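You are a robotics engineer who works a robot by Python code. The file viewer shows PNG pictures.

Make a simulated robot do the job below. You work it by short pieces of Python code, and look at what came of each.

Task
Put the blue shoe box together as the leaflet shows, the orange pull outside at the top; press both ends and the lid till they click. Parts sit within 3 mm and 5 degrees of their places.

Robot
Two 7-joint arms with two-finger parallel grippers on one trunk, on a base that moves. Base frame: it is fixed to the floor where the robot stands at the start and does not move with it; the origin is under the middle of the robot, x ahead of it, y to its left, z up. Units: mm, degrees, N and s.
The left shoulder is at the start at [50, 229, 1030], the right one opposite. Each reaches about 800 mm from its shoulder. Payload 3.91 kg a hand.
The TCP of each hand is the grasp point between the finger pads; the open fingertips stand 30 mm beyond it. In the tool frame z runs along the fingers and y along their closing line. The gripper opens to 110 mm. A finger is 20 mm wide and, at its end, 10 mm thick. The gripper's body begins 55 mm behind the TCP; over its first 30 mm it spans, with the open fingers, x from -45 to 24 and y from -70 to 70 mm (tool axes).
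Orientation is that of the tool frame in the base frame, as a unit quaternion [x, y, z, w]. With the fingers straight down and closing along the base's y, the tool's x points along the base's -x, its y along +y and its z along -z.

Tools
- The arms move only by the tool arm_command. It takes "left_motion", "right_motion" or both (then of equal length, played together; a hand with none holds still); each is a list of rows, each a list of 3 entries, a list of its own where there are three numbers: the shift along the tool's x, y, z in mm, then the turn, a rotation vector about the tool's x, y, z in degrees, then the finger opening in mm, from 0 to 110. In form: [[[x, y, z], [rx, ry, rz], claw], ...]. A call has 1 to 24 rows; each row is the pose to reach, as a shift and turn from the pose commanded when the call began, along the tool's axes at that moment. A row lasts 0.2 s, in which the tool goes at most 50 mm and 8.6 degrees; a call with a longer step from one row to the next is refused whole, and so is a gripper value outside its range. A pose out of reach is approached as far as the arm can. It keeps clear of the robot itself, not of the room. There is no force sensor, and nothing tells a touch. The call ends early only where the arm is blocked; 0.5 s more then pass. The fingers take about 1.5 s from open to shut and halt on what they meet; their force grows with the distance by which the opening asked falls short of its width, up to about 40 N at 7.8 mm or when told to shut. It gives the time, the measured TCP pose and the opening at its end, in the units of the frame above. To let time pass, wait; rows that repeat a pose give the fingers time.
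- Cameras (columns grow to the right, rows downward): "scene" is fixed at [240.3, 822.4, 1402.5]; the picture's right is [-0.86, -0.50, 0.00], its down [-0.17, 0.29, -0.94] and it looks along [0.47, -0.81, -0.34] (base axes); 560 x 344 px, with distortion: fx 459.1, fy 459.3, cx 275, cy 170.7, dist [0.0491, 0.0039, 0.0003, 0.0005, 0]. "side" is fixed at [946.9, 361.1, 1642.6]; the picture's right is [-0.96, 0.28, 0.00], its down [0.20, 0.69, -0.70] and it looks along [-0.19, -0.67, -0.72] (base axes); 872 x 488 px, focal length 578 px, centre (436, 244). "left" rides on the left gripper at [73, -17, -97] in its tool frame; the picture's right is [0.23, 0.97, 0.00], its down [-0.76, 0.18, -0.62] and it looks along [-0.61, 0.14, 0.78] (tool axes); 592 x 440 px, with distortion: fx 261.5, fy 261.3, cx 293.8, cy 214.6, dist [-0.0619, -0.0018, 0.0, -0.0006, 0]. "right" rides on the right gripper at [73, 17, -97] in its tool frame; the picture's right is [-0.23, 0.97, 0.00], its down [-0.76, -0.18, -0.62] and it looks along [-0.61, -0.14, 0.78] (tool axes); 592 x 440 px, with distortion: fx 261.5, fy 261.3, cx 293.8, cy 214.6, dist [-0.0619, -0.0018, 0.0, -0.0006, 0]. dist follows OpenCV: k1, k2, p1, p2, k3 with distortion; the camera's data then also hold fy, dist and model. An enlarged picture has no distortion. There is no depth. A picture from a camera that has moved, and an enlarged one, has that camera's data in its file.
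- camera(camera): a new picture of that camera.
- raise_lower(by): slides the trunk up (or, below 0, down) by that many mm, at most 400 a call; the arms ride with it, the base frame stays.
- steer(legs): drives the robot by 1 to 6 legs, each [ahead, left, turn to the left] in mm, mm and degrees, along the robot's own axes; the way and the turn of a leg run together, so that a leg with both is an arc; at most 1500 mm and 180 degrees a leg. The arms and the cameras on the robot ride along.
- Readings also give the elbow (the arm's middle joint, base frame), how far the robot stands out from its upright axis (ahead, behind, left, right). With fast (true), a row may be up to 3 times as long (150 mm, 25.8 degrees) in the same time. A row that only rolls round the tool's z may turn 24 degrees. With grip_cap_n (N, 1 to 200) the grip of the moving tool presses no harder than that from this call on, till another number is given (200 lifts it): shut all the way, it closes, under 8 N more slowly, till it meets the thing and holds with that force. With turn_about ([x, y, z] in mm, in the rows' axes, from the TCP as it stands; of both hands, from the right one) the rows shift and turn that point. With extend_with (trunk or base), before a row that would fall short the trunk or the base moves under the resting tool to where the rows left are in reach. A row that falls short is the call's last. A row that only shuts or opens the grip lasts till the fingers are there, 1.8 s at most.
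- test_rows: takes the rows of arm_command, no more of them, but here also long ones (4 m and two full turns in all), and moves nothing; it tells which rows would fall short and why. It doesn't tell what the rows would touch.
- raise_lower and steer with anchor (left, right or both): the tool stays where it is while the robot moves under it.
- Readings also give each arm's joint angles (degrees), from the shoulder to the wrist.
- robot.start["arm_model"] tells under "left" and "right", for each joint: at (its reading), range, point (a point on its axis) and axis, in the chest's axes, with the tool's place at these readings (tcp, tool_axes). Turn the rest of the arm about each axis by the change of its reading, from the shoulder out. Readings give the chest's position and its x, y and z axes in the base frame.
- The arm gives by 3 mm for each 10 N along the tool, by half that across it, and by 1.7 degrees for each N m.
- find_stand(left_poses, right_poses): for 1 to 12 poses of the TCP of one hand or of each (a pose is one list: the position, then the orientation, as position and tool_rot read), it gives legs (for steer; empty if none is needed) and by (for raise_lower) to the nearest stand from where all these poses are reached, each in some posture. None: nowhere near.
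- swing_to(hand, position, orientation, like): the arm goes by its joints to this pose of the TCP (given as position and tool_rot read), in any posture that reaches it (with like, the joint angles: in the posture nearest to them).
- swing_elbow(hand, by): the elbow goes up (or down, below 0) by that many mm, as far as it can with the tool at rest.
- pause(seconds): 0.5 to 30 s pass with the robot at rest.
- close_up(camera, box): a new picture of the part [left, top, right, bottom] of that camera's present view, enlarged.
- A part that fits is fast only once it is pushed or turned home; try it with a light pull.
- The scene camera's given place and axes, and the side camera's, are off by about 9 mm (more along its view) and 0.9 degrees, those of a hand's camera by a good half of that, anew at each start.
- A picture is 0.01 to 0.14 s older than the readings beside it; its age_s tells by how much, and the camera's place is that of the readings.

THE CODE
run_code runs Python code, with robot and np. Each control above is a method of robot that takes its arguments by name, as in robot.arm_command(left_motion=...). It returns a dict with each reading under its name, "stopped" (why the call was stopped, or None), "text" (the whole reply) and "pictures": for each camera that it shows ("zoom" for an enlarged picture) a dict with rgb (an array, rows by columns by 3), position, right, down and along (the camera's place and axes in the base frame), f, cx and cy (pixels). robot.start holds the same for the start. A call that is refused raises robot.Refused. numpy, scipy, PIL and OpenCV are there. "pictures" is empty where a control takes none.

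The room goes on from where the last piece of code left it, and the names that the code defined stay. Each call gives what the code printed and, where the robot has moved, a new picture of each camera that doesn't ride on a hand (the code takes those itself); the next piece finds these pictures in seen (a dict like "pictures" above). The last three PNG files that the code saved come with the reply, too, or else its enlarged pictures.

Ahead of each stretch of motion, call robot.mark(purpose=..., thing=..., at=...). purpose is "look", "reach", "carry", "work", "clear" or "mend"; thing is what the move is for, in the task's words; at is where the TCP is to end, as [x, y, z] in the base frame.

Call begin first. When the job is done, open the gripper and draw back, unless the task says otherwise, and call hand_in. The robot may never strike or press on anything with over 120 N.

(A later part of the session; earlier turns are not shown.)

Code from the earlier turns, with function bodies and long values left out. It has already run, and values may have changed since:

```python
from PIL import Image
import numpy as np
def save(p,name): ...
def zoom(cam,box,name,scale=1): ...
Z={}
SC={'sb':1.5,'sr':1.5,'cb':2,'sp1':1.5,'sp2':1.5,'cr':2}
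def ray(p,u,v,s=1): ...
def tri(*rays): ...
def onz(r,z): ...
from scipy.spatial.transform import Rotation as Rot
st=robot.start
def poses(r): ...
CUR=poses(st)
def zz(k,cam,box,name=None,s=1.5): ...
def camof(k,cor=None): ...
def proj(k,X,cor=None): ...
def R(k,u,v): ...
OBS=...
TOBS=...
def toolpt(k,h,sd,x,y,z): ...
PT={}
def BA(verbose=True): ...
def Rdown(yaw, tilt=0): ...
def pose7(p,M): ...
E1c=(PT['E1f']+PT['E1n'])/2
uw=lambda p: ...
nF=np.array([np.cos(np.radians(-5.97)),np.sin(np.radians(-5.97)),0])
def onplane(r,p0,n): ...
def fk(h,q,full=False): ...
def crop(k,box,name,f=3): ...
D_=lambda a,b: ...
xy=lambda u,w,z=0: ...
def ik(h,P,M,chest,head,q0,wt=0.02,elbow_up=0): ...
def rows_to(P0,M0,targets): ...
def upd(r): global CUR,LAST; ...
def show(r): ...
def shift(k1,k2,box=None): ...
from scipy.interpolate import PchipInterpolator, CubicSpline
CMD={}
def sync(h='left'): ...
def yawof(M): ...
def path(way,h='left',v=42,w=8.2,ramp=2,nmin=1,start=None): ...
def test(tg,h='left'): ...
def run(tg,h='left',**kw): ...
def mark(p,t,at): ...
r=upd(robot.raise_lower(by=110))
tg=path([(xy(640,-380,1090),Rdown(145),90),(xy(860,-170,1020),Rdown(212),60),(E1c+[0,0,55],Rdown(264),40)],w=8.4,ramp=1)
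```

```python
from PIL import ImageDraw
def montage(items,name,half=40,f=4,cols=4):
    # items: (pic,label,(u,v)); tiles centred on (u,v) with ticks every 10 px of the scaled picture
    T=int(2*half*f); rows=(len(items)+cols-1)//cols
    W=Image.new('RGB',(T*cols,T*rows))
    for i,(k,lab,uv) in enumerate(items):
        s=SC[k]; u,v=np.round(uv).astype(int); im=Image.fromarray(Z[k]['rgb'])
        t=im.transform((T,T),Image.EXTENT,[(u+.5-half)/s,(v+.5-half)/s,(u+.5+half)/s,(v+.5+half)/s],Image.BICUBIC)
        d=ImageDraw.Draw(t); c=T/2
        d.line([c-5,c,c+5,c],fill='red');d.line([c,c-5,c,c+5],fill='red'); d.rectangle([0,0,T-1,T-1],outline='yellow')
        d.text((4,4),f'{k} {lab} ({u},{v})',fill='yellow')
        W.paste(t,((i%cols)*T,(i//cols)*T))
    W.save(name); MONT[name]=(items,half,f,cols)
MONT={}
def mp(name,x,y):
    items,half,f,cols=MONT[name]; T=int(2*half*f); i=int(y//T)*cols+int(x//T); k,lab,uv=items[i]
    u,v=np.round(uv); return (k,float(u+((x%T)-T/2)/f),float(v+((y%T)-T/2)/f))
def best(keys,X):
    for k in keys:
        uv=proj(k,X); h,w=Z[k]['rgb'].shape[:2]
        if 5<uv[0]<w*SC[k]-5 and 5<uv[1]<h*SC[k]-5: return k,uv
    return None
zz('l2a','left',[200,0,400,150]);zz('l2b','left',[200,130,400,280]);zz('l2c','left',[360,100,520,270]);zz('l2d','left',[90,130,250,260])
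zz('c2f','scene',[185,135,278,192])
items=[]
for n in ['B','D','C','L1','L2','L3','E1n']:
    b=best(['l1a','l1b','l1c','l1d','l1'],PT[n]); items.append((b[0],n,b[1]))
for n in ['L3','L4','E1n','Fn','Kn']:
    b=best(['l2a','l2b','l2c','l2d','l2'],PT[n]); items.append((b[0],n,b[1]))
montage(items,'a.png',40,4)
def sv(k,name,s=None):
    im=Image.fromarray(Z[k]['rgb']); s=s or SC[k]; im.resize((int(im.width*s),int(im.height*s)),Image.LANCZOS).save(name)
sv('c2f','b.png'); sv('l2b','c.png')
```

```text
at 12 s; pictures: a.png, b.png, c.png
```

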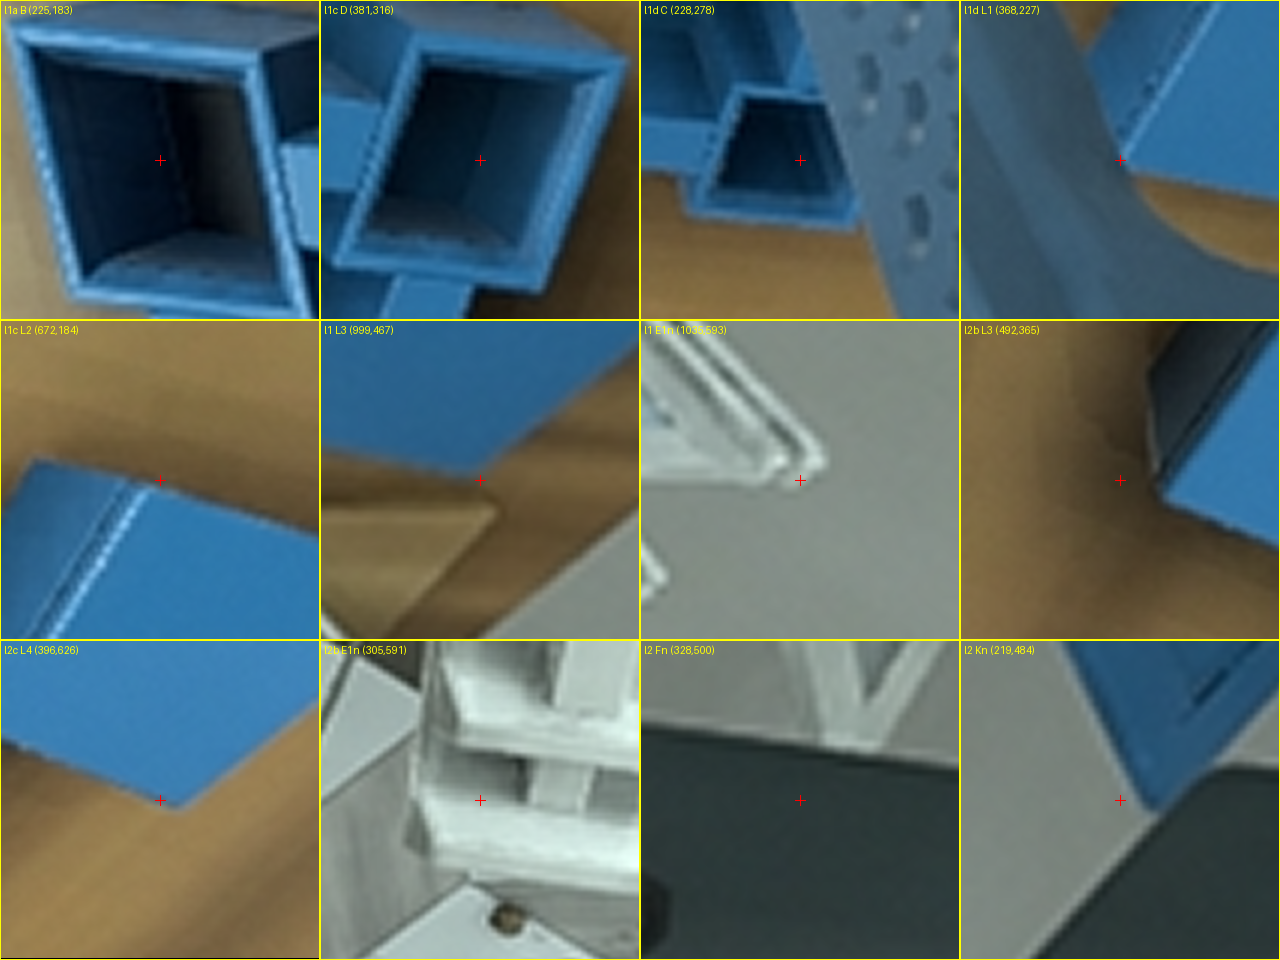

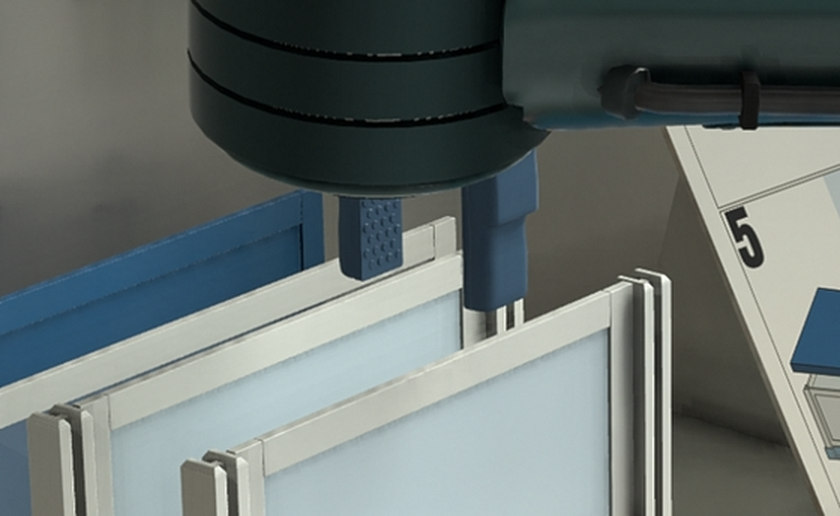

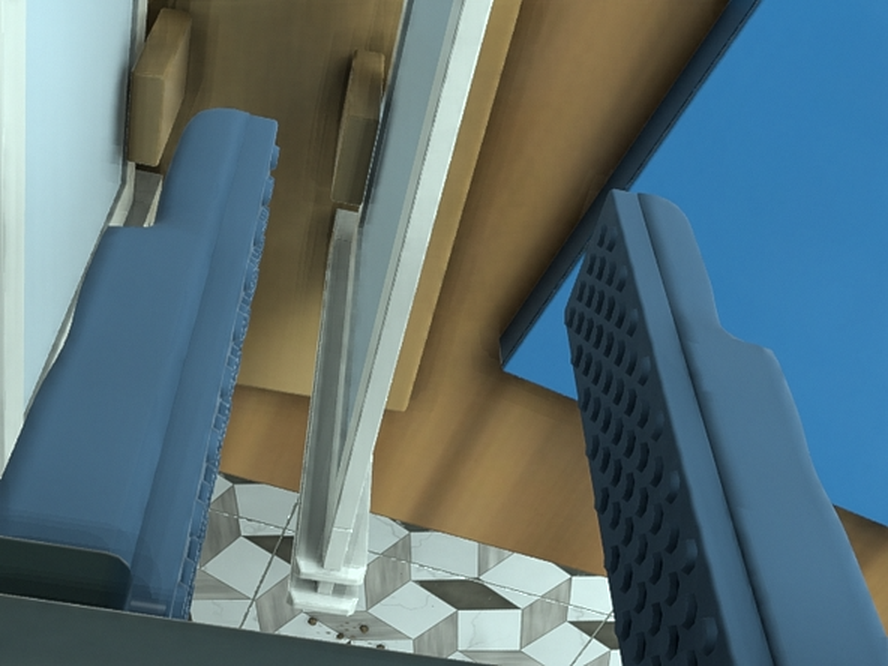

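```python
OBS['B'].append(mp('a.png',165,178.6)); OBS['D'].append(mp('a.png',479,162)); OBS['C'].append(mp('a.png',792,158))
OBS['L1'].append(mp('a.png',1117,168)+(2,)); OBS['L2'].append(mp('a.png',148,486)); OBS['L3']+= [mp('a.png',470,477),mp('a.png',1164,500)]; OBS['L4'].append(mp('a.png',179,810))
OBS['E1n'].append(mp('a.png',558,800)+(1.5,)); OBS['Kn'].append(mp('a.png',1152,812))
TOBS+=[('s2f',526,547,'left',-1,-9.5,0,30,.8),('s2f',699,519,'left',1,-9.5,0,30,.8),('c2f',382,273,'left',-1,0,0,30,.8),('c2f',505,304,'left',1,0,8.5,29.5,1),
('l2b',277,119,'left',-1,9.7,0,29.7,.6),('l2b',589,253,'left',1,0,0,30,.6)]
BA()
def dims():
  for a,b in ['AB','CD','AC','BD',('L1','L2'),('L3','L4'),('L1','L3'),('L2','L4'),('E1n','E1f'),('E2n','E2f'),('Ff','Fn'),('Kf','Kn')]:
    d=PT[a]-PT[b]; print(a,b,round(np.linalg.norm(d),1),round(np.degrees(np.arctan2(d[1],d[0])),2),(PT[a]+PT[b])/2)
dims()
```

```text
scene [0.03, 0.77, -0.36, -6.4, 0.17, 4.09] [0.06, 0.07, 0.05, 1.52, 1.34, 1.13]
side [-0.24, -0.83, 0.65, -1.26, 3.83, 5.38] [0.07, 0.1, 0.05, 1.65, 1.28, 0.81]
left [-0.15, -0.49, 0.19, -0.7, -1.12, 2.64] [0.09, 0.08, 0.06, 0.49, 0.47, 0.53]
right [-0.42, 0.38, -0.07, 0.24, 3.78, 2.89] [0.12, 0.11, 0.14, 0.55, 0.57, 0.82]
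A [ 742.5 -735.4  820.6] [0.8 1.5 0.7]
B [ 541.9 -687.3  820.6] [0.6 0.8 0.7]
C [ 816.1 -427.6  820.6] [0.6 0.7 0.6]
D [ 615.7 -380.   820.6] [0.4 0.6 0.6]
L1 [ 797.7 -362.7  815.1] [0.7 1.  0.6]
L2 [ 585.6 -284.9  815.2] [0.5 0.5 0.6]
L3 [912.9 -46.1 815. ] [0.5 0.5 0.6]
L4 [700.8  31.  815.1] [0.5 0.5 0.6]
L2b [ 585.5 -284.9  799.3] [0.5 0.6 0.6]
L4b [700.8  31.  799.3] [0.5 0.5 0.7]
L3b [913.  -46.1 799.2] [0.5 0.6 0.7]
T1 [ 428.7 -779.1  798. ] [1.1 2.  2.2]
E1n [962.4 -85.7 944.7] [0.5 0.6 0.6]
E1f [ 941.3 -291.3  944.7] [0.5 0.8 0.7]
E2n [1026.   -92.3  944.8] [0.5 0.7 0.7]
E2f [1004.9 -297.8  944.6] [0.5 0.9 0.7]
E1foot [957.  -79.4 808. ] [0.5 0.8 1. ]
E2foot [1020.5  -86.6  806.9] [0.6 0.8 1.1]
Ff [1063.8 -357.   926.1] [0.6 1.1 0.8]
Fn [1095.4  -47.1  926.1] [0.8 0.9 0.8]
Kf [1127.7 -363.4  926.1] [1.  1.4 0.8]
Kn [1158.6  -53.6  926.2] [0.7 0.7 0.8]
cost 40.69560914612152 [('D', 'r0a', [0.8, 0.8]), ('L3', 'l1', [2.3, -0.1]), ('right1', 'sfr', [0.1, -1.0]), ('left-1', 'cf', [-1.2, 0.1]), ('left1', 'cf', [-0.8, -0.7]), ('left-1', 'l0a', [2.1, 0.8]), ('left1', 's2f', [-1.1, 0.8]), ('left1', 'c2f', [-0.8, -0.9]), ('left1', 'l2b', [-1.9, -1.1])]
A B 206.2 -13.48 [ 642.2 -711.3  820.6]
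C D 206.0 -13.38 [ 715.9 -403.8  820.6]
A C 316.4 -103.46 [ 779.3 -581.5  820.6]
B D 316.1 -103.5 [ 578.8 -533.6  820.6]
L1 L2 225.9 -20.13 [ 691.6 -323.8  815.1]
L3 L4 225.6 -19.97 [806.9  -7.5 815.1]
L1 L3 336.9 -109.99 [ 855.3 -204.4  815.1]
L2 L4 336.3 -110.04 [ 643.2 -127.   815.2]
E1n E1f 206.6 84.14 [ 951.8 -188.5  944.7]
E2n E2f 206.5 84.13 [1015.5 -195.   944.7]
Ff Fn 311.5 -95.83 [1079.6 -202.   926.1]
Kf Kn 311.3 -95.7 [1143.2 -208.5  926.1]
at 12 s; pictures: none, as the robot has not moved
```

```python
TOBS=[t[:6]+((1.5 if t[6]==0 else 9.5),)+t[7:] for t in TOBS]
BA(False); dims()
mid=lambda a,b:(PT[a]+PT[b])/2
E1c=mid('E1n','E1f')
G1=E1c+[0,0,-15]
mark('reach','first end panel',G1)
tg=path([(G1+[-.4,0,30],Rdown(264.1),32),(G1+[-.4,0,0],Rdown(264.1),22)],v=25)
tg+=[(tg[-1][0],tg[-1][1],0)]
_run=run
def run(tg,h='left',**kw):
    for i in range(0,len(tg),24):
        part=tg[i:i+24]
        r=upd(robot.arm_command(**{h+'_motion':rows_to(*CMD[h][:2],part)},**kw)); CMD[h]=part[-1]
        extra={k:v for k,v in r.items() if k not in st and k!='pictures' and 'joints allow' not in k}
        if r['stopped'] or extra: print('!!',r['stopped'],extra)
        if r['stopped']: break
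    P,M,g=CUR[h]; Pc,Mc,gc=CMD[h]
    print('t',r['time_s'],'pos',P,'err',P-Pc,'roterr',np.round(np.degrees(Rot.from_matrix(M@Mc.T).as_rotvec()),2).tolist(),'gap',g,'q',r[h+'_joint angles'],'chest z',r['chest position'][2])
    return r
run(tg)
zz('g1s','side',[280,250,400,440],'a.png',1.5); zz('g1c','scene',[180,150,273,240],'b.png',2); zz('g1l','left',[190,100,410,280],'c.png',2);
```

```text
cost 37.04177475673552 [('L3', 'l1', [1.7, -0.4]), ('E2f', 'cr', [-1.0, 0.4]), ('left1', 'cf', [-1.1, -0.1]), ('left1', 'l0b', [1.4, 0.4]), ('left-1', 's2f', [-1.5, 0.2]), ('left-1', 'l2b', [-1.5, -0.9]), ('left1', 'l2b', [-0.6, -0.9])]
A B 206.3 -13.34 [ 642.3 -711.5  820.9]
C D 206.1 -13.36 [ 716.  -403.6  821. ]
A C 316.5 -103.43 [ 779.5 -581.4  821. ]
B D 316.6 -103.47 [ 578.8 -533.8  821. ]
L1 L2 226.1 -20.12 [ 691.6 -323.5  815.7]
L3 L4 225.6 -19.96 [806.8  -7.3 815.6]
L1 L3 336.8 -109.97 [ 855.3 -204.1  815.6]
L2 L4 336.2 -110.04 [ 643.1 -126.8  815.7]
E1n E1f 206.6 84.16 [ 951.9 -188.3  945.1]
E2n E2f 206.5 84.15 [1015.5 -194.7  945.1]
Ff Fn 311.5 -95.8 [1079.6 -201.7  926.5]
Kf Kn 311.2 -95.71 [1143.2 -208.2  926.5]
t 13.9 pos [ 951.2 -190.   928.7] err [-0.3 -1.7 -1.4] roterr [0.09, 0.08, -0.18] gap 3.5 q [92.0, 134.6, -94.1, 103.9, -92.1, 87.8, -34.6] chest z 1140.7
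at 14 s; pictures: scene, side, a.png, b.png, c.png
```

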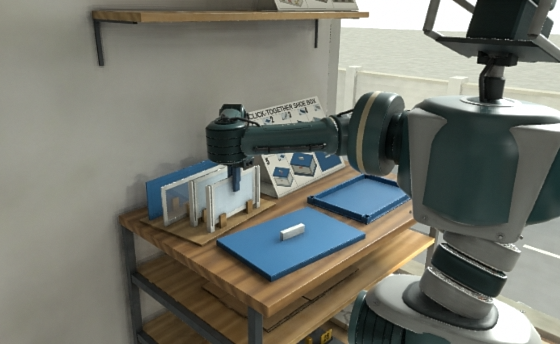

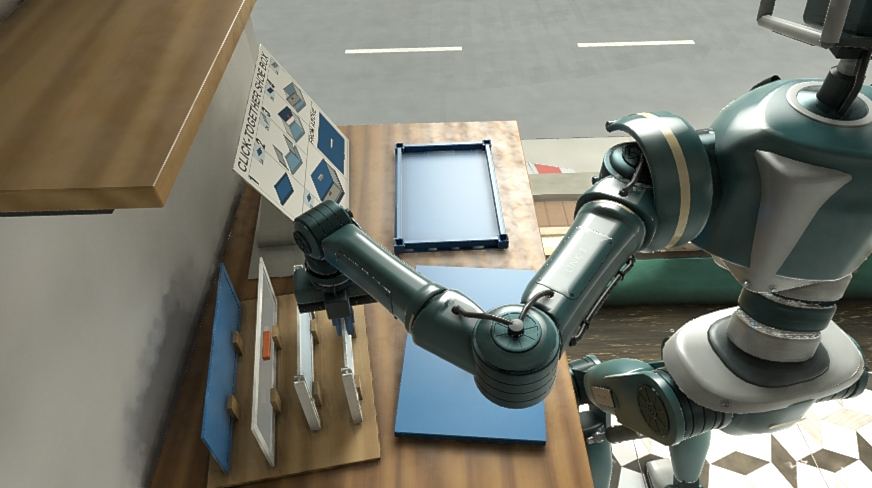

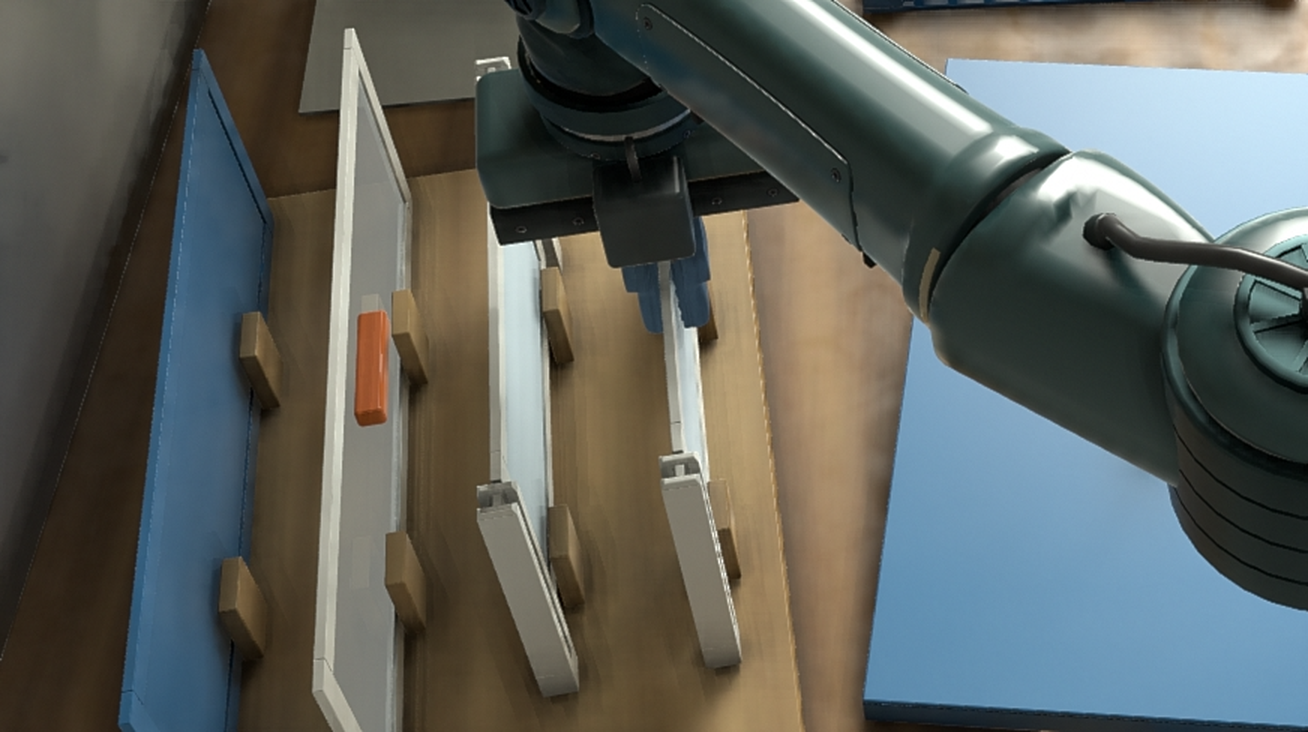

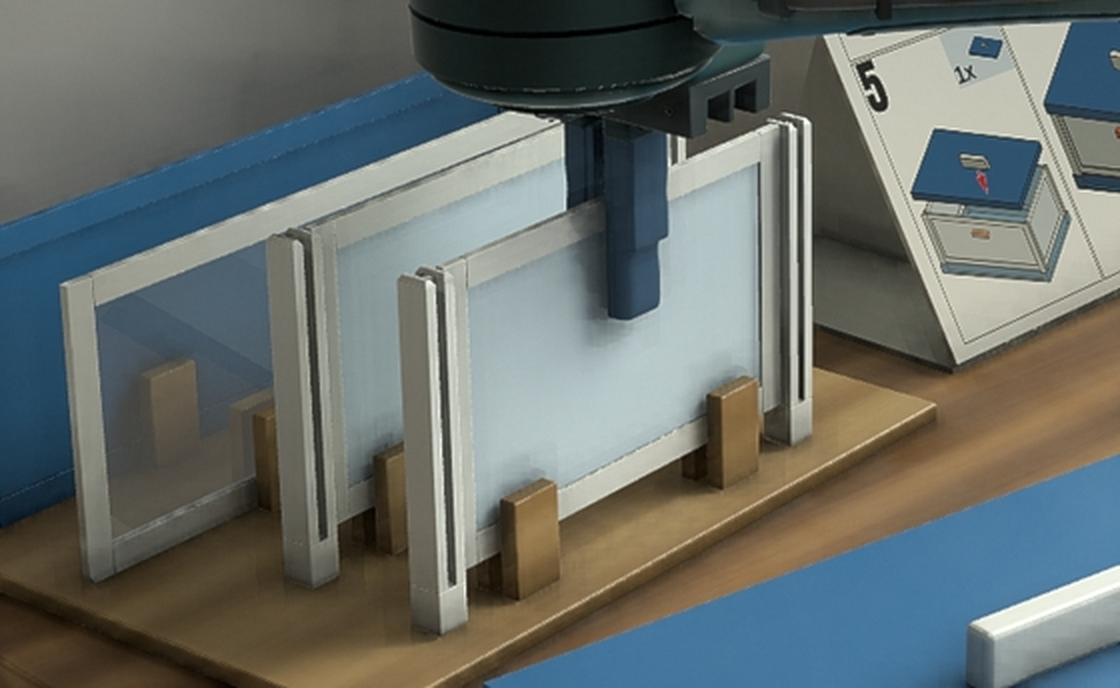

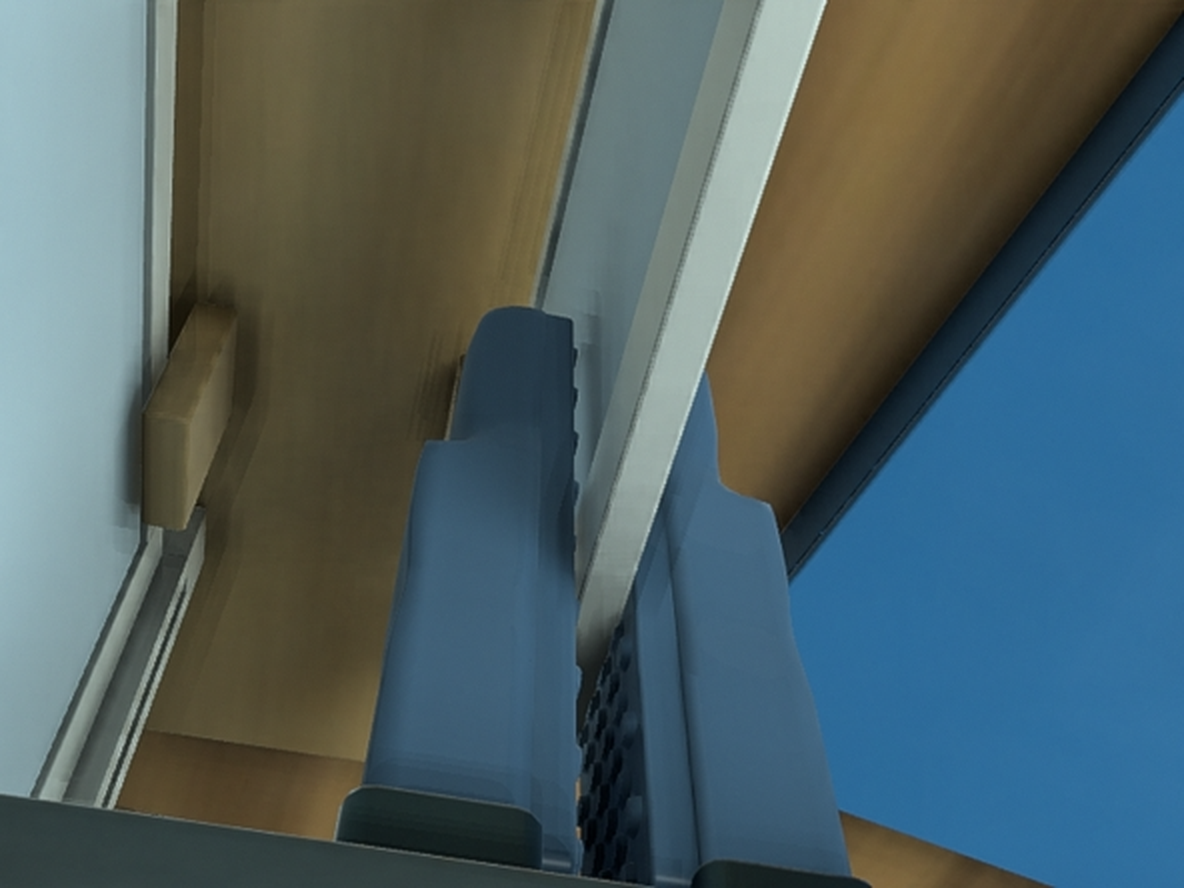

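```python
TOBS=[t[:6]+((0.8 if t[6]==1.5 else 9.),)+t[7:] for t in TOBS]
BA(False)
FOOT=122.3
far=mid('A','B'); near=mid('C','D'); YB=346.57
Pg=CMD['left'][0]
H=far+[0,0,FOOT+10]
tg=path([(Pg+[0,0,30],Rdown(264.1),0),(Pg+[-4,0,58],Rdown(264.1),0),(xy(890,10,1005),Rdown(276),0),(xy(815,-230,1005),Rdown(318),0),(far+[8,40,FOOT+42],Rdown(344),0),(H,Rdown(YB),0)],v=42,ramp=2)
def clear(tg,half,p0,n): return min((p0-(P+M@np.array([s*half,0,0])))@n for P,M,g in tg for s in(-1,1))
print(len(tg),clear(tg,111,mid('E2n','E2f'),nF),test(tg))
```

```text
cost 35.31588096017859 [('L3', 'l1', [1.9, -0.3]), ('left-1', 'cf', [-1.0, -0.0]), ('left1', 'cf', [-0.9, -0.4]), ('left-1', 'l0a', [1.4, 0.7]), ('left-1', 'l2b', [-0.8, -0.7]), ('left1', 'l2b', [-1.2, -1.0])]
20 64.23538739525792 every row is in reach
at 14 s; pictures: scene, side
```

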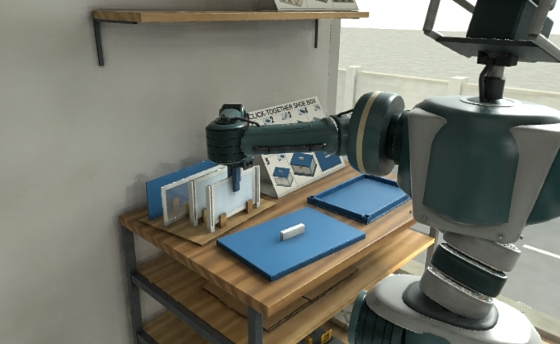

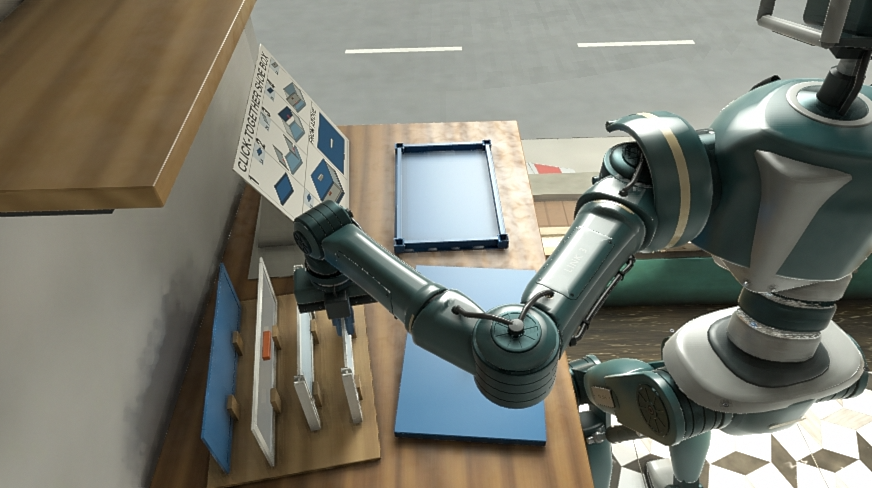

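```python
mark('carry','first end panel',far+[0,0,FOOT-18])
run(tg)
zz('h1s','side',[380,90,525,171],'a.png',1.5); zz('h1c','scene',[335,125,428,205],'b.png',2); zz('h1l','left',[150,0,450,280],'c.png',2);
```

```text
t 18.4 pos [ 641.6 -712.1  953.1] err [-0.7 -0.7  0. ] roterr [0.34, -0.04, -0.35] gap 0.2 q [86.3, 29.3, -77.0, 38.0, -100.9, 94.4, 86.2] chest z 1140.5
at 18 s; pictures: scene, side, a.png, b.png, c.png
```

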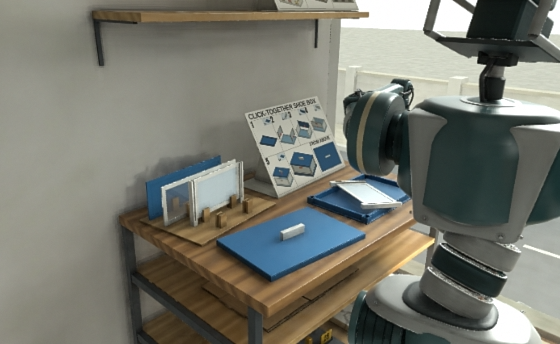

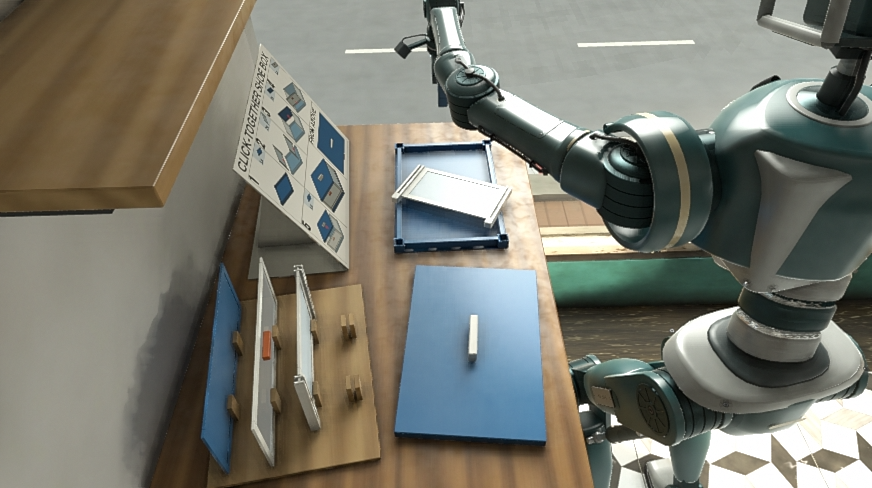

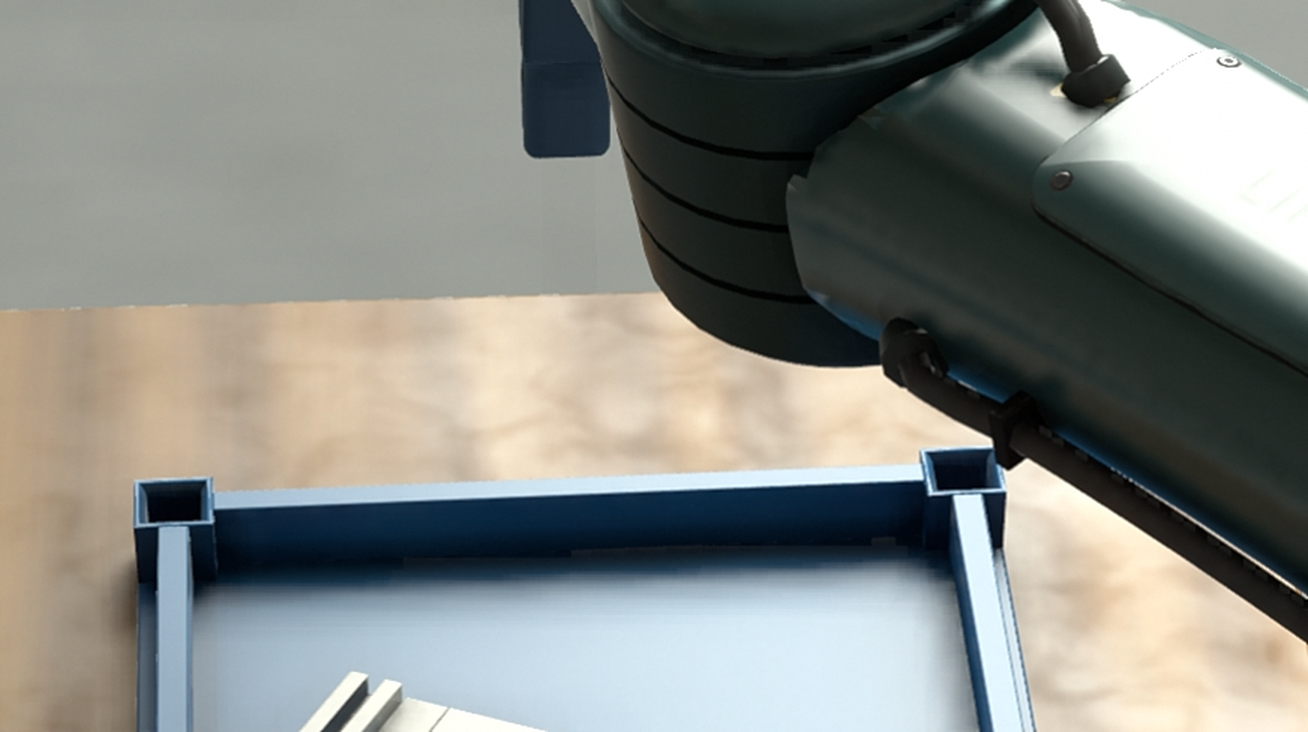

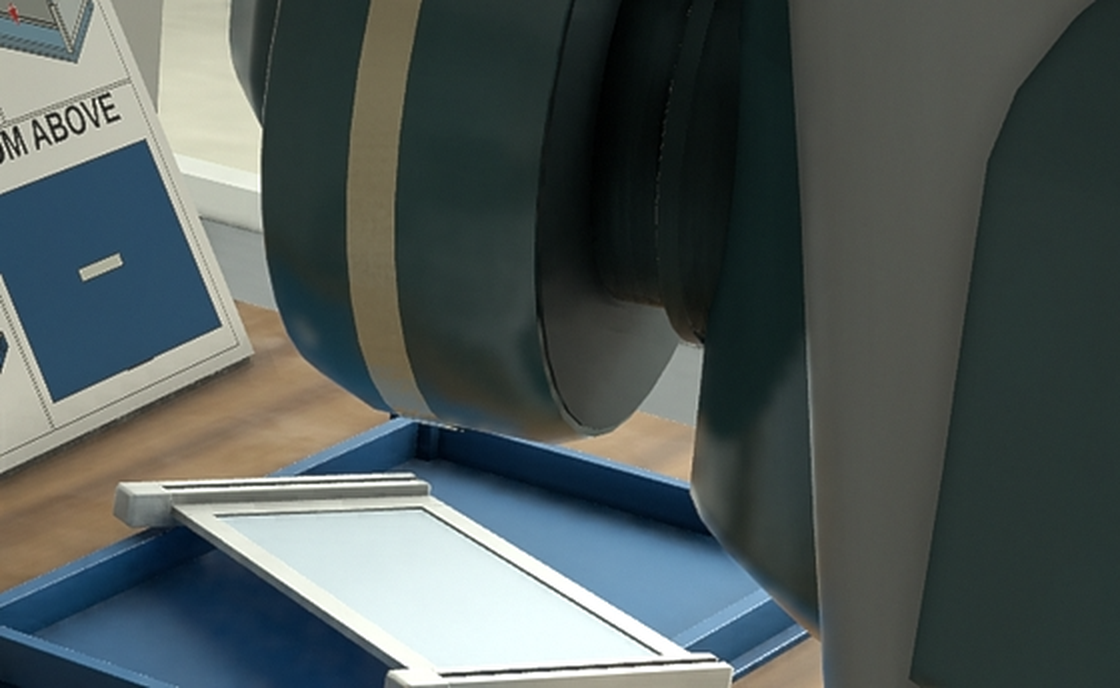

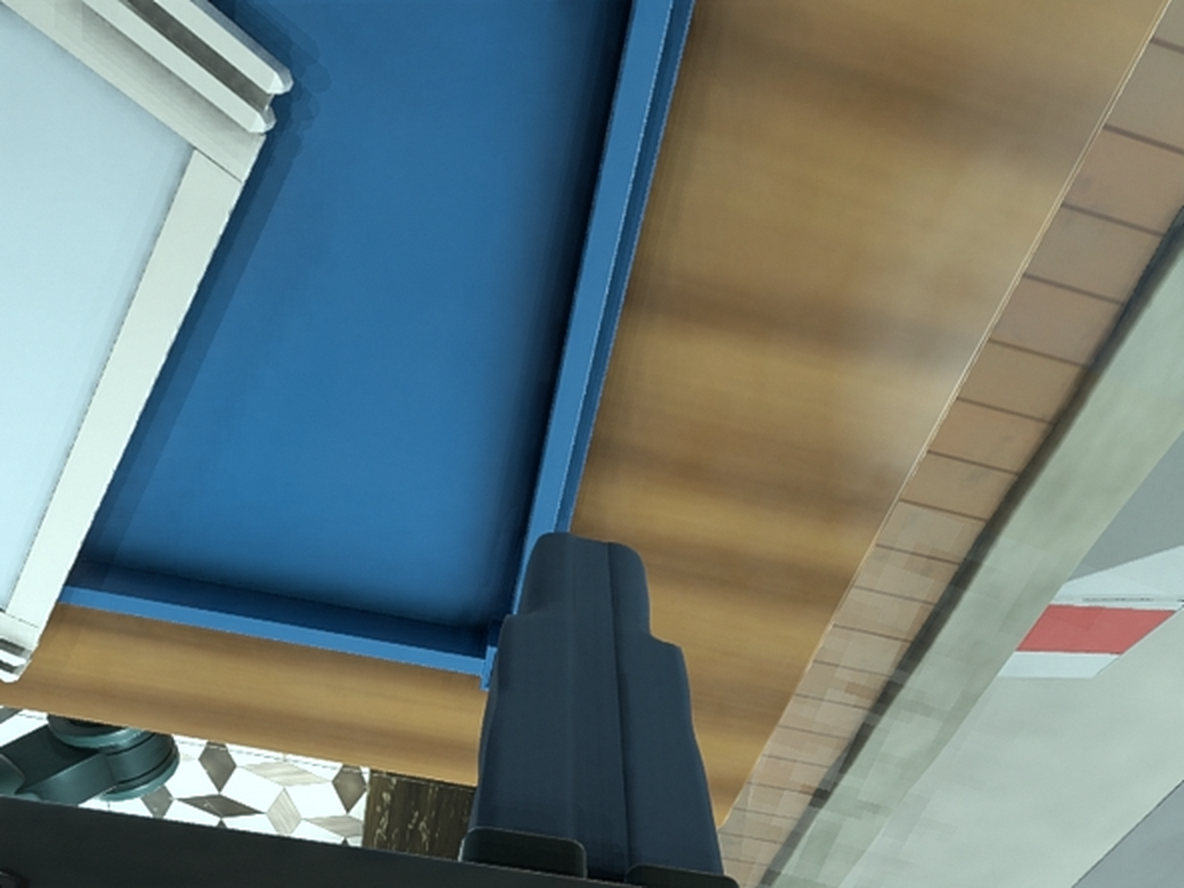

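```python
print([t[2] for t in tg]); print([ (uw(t[0]).round().tolist(),round(yawof(t[1]))) for t in tg])
print(LAST['text'])
zz('f1s','side',[380,155,525,240],'a.png',1.5); zz('f1c','scene',[322,165,415,222],'b.png',2); zz('f1l','left',[0,0,296,280],'c.png',2);
zz('t1','side',[385,200,520,275]); print('base near',shift('sB1','t1',(20,230,200,380)),shift('sB1','t1',(700,200,860,340)))
zz('t1','side',[190,250,390,488]); print('rack',shift('sr','t1',(230,150,480,470)))
```

```text
[0.0, 0.0, 0.0, 0.0, 0.0, 0.0, 0.0, 0.0, 0.0, 0.0, 0.0, 0.0, 0.0, 0.0, 0.0, 0.0, 0.0, 0.0, 0.0, 0.0]
[([968.0, 56.0, 943.0], 264), ([968.0, 56.0, 970.0], 264), ([948.0, 47.0, 997.0], 266), ([914.0, 28.0, 1003.0], 271), ([883.0, 3.0, 1005.0], 278), ([862.0, -31.0, 1005.0], 285), ([847.0, -68.0, 1005.0], 292), ([837.0, -106.0, 1005.0], 299), ([829.0, -145.0, 1005.0], 306), ([822.0, -184.0, 1005.0], 312), ([816.0, -223.0, 1005.0], 317), ([810.0, -263.0, 1005.0], 322), ([806.0, -302.0, 1004.0], 327), ([802.0, -342.0, 1002.0], 331), ([800.0, -381.0, 999.0], 335), ([798.0, -421.0, 995.0], 339), ([798.0, -460.0, 990.0], 342), ([798.0, -498.0, 980.0], 345), ([800.0, -518.0, 962.0], 346), ([800.0, -528.0, 953.0], 347)]
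time_s: 18.4
left_position: [641.6, -712.1, 953.1]
left_tool_rot: [0.993, -0.12, 0.0, -0.003]
left_finger_gap: 0.2
left_joint angles: [86.3, 29.3, -77.0, 38.0, -100.9, 94.4, 86.2]
left_elbow: [672.4, -413.4, 1126.5]
right_position: [-159.1, -366.4, 1253.5]
right_tool_rot: [0.719, 0.695, 0.0, -0.001]
right_finger_gap: 110.3
right_joint angles: [8.4, 121.1, 18.4, 87.7, 123.1, -115.3, 8.1]
right_elbow: [-170.3, -96.9, 1306.3]
left joints allow a turn about the tool's z of: [250.0, -80.0]
trunk travel left (down, up): [-360.0, 143.0]
robot x, y, heading: [320.2, -73.8, -92.1]
stands out: [688.0, 295.0, 443.0, 556.0]
chest position: [322.4, -71.0, 1140.5]
chest axes: [[-0.0354, -0.9994, 0.0001], [0.9994, -0.0354, 0.0], [0.0, 0.0001, 1.0]]
base near ((0.1438847178187359, 0.07876987377954947), 0.9227696425826462) ((0.30424479652492664, 0.1378644360090675), 0.9338501342468791)
rack ((-0.01859669554224297, 0.004163804033794349), 0.9328217559814453)
at 18 s; pictures: a.png, b.png, c.png
```

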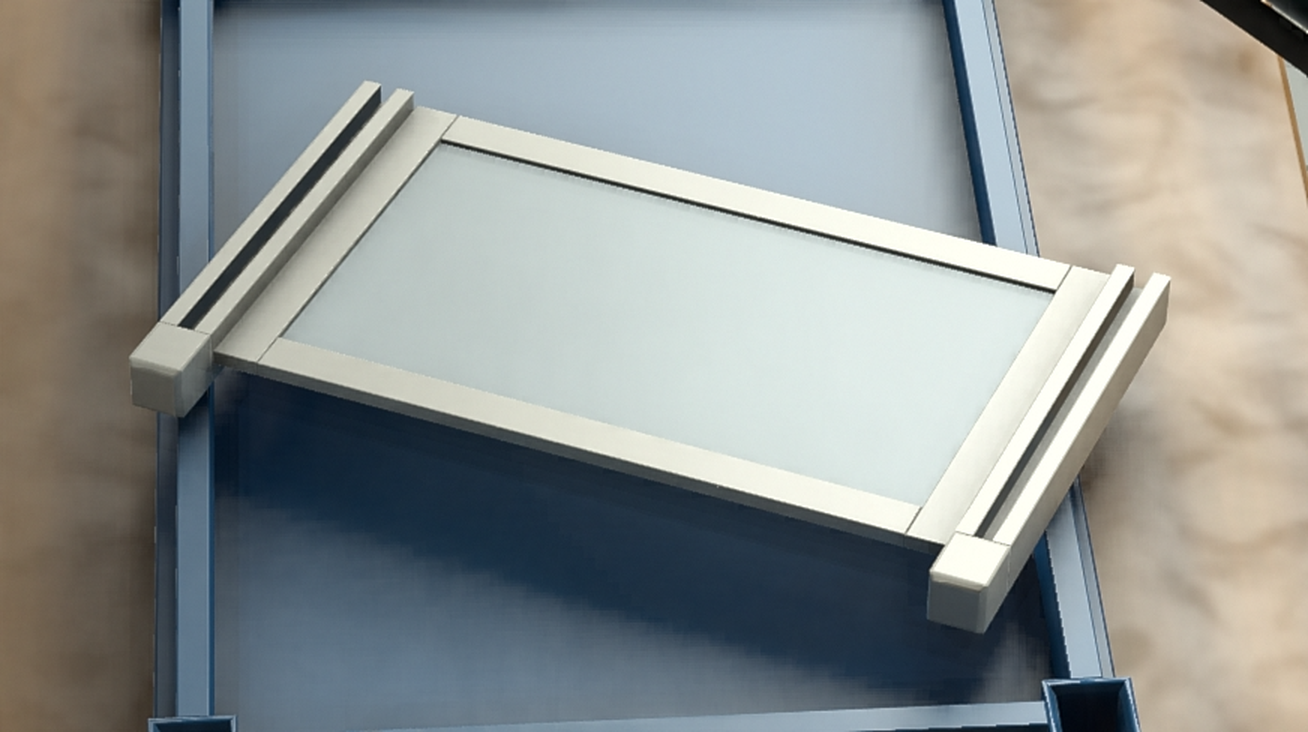

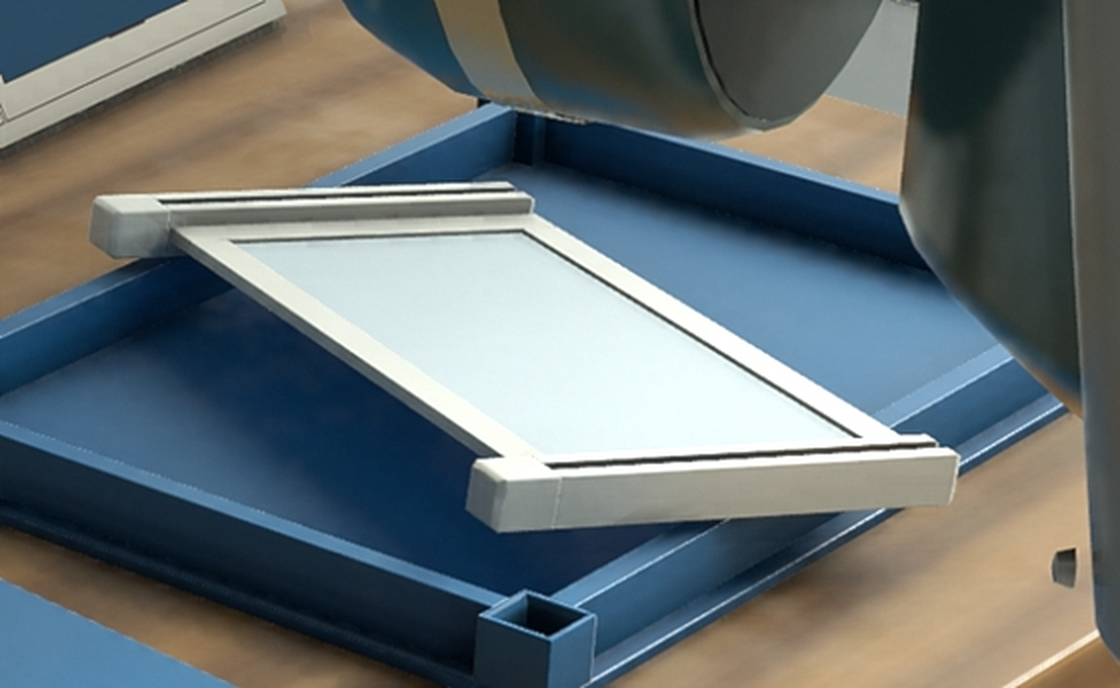

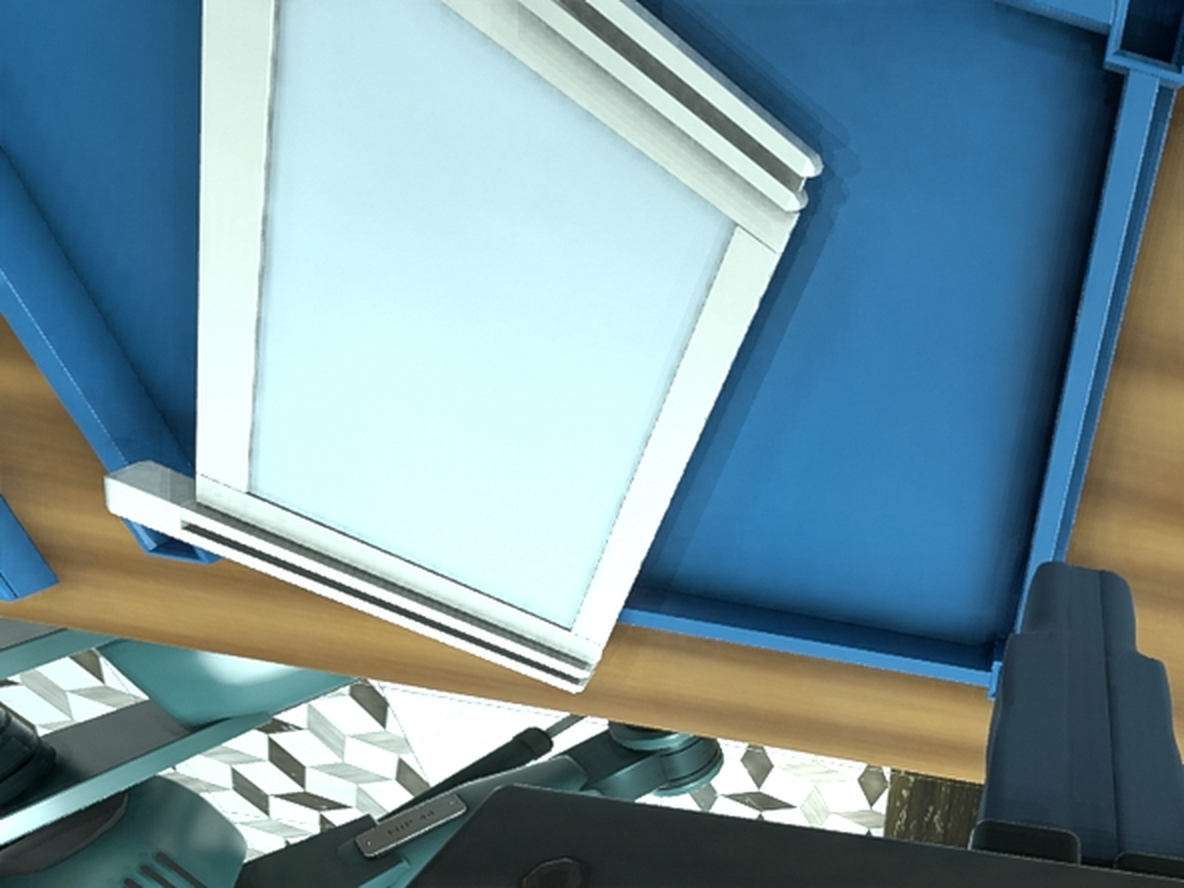

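```python
pts={'TL':[('f1s',442,141),('f1c',524,229),('f1l',735,225)],'TR':[('f1s',1055,290),('f1c',866,438),('f1l',572,628)],'BL':[('f1s',279,337),('f1c',229,240)],'BR':[('f1s',920,507),('f1l',249,492)],
'seamRo':[('f1s',1009,546),('f1c',561,478)],'seamRi':[('f1s',956,532),('f1c',531,456),('f1l',195,506)],'seamLi':[('f1s',211,334),('f1c',170,210)],'topbarL':[('f1s',457,115),('f1l',779,253)],'topbarR':[('f1s',1071,266),('f1l',609,645)],'botbarL':[('f1s',261,358)],'footRo':[('f1s',988,586),('f1c',501,482)]}
Q={}
for n,o in pts.items():
    if len(o)>1: Q[n],e=tri(*[R(*a) for a in o]); print(n,Q[n],uw(Q[n]),e)
X=(Q['TL']+Q['BL']-Q['TR']-Q['BR']);print('width',np.linalg.norm(X)/2);X/=np.linalg.norm(X)
Zp=(Q['TL']+Q['TR']-Q['BL']-Q['BR']);print('h',np.linalg.norm(Zp)/2,X@Zp/np.linalg.norm(Zp));Zp-=X*(X@Zp);Zp/=np.linalg.norm(Zp); Y=np.cross(Zp,X)
C0=(Q['TL']+Q['TR']+Q['BL']+Q['BR'])/4
np.set_printoptions(precision=3); print(X,Y,Zp,C0);np.set_printoptions(precision=1)
for n in Q: print(n,np.array([X,Y,Zp])@(Q[n]-C0))
```

```text
TL [ 703.1 -620.6  822.6] [ 836.3 -424.3  822.6] [0.8 0.5 0.4]
TR [ 574.5 -515.5  825.7] [ 685.5 -354.9  825.7] [0.3 0.8 0.6]
BL [ 764.6 -548.6  831.1] [ 877.8 -339.2  831.1] [0.2 0.2]
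BR [ 635.3 -441.9  834.4] [ 725.8 -268.4  834.4] [0.6 0.6]
seamRo [ 623.4 -416.1  841.5] [ 707.9 -246.3  841.5] [0.1 0.1]
seamRi [ 633.3 -426.4  840.1] [ 720.  -253.8  840.1] [0.8 1.7 1.2]
seamLi [ 781.9 -547.1  837.4] [ 894.1 -333.4  837.4] [0.1 0.1]
topbarL [ 696.5 -630.5  821.7] [ 832.4 -435.5  821.7] [0.6 0.6]
topbarR [ 566.3 -525.   823.7] [ 679.9 -366.2  823.7] [0.5 0.5]
footRo [ 633.8 -402.2  843.7] [ 714.5 -230.3  843.7] [0.6 0.6]
width 166.91404149471808
h 95.45342409740722 -0.009692343370221294
[ 0.773 -0.635 -0.019] [-0.043 -0.082  0.996] [-0.633 -0.769 -0.09 ] [ 669.364 -531.658  828.446]
TL [82.6  0.  47.5]
TR [-83.5  -0.   47.9]
BL [ 84.3  -0.  -47.5]
BR [-83.4   0.  -47.9]
seamRo [-109.1    5.5  -60.9]
seamRi [-94.9   4.6 -59.1]
seamLi [ 96.5   5.4 -60.2]
topbarL [83.8  0.2 59.3]
topbarR [-83.8  -0.8  60.6]
footRo [-109.9    6.2  -78.4]
at 18 s; pictures: none, as the robot has not moved
```

```python
E2c=mid('E2n','E2f'); G2=E2c+[0,0,-13]
tg=path([(xy(815,-400,985),Rdown(335),12),(xy(870,-130,1003),Rdown(300),30),(xy(990,35,1000),Rdown(270),36),(G2+[0,0,52],Rdown(264.15),36),(G2+[0,0,25],Rdown(264.15),30),(G2,Rdown(264.15),20)],v=44)
print(len(tg),test(tg))
mark('reach','second end panel',G2)
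run(tg+[(tg[-1][0],tg[-1][1],0)])
zz('g2s','side',[250,270,350,440],'a.png',1.5); zz('g2c','scene',[170,150,263,240],'b.png',2); zz('g2l','left',[190,100,410,280],'c.png',2);
```

```text
19 every row is in reach
t 23.2 pos [1018.2 -197.1  931.8] err [ 2.7 -2.2 -0.1] roterr [-0.39, 0.26, -0.23] gap 3.6 q [89.9, 125.9, -94.5, 85.5, -89.2, 85.4, -44.4] chest z 1145.5
at 23 s; pictures: scene, side, a.png, b.png, c.png
```

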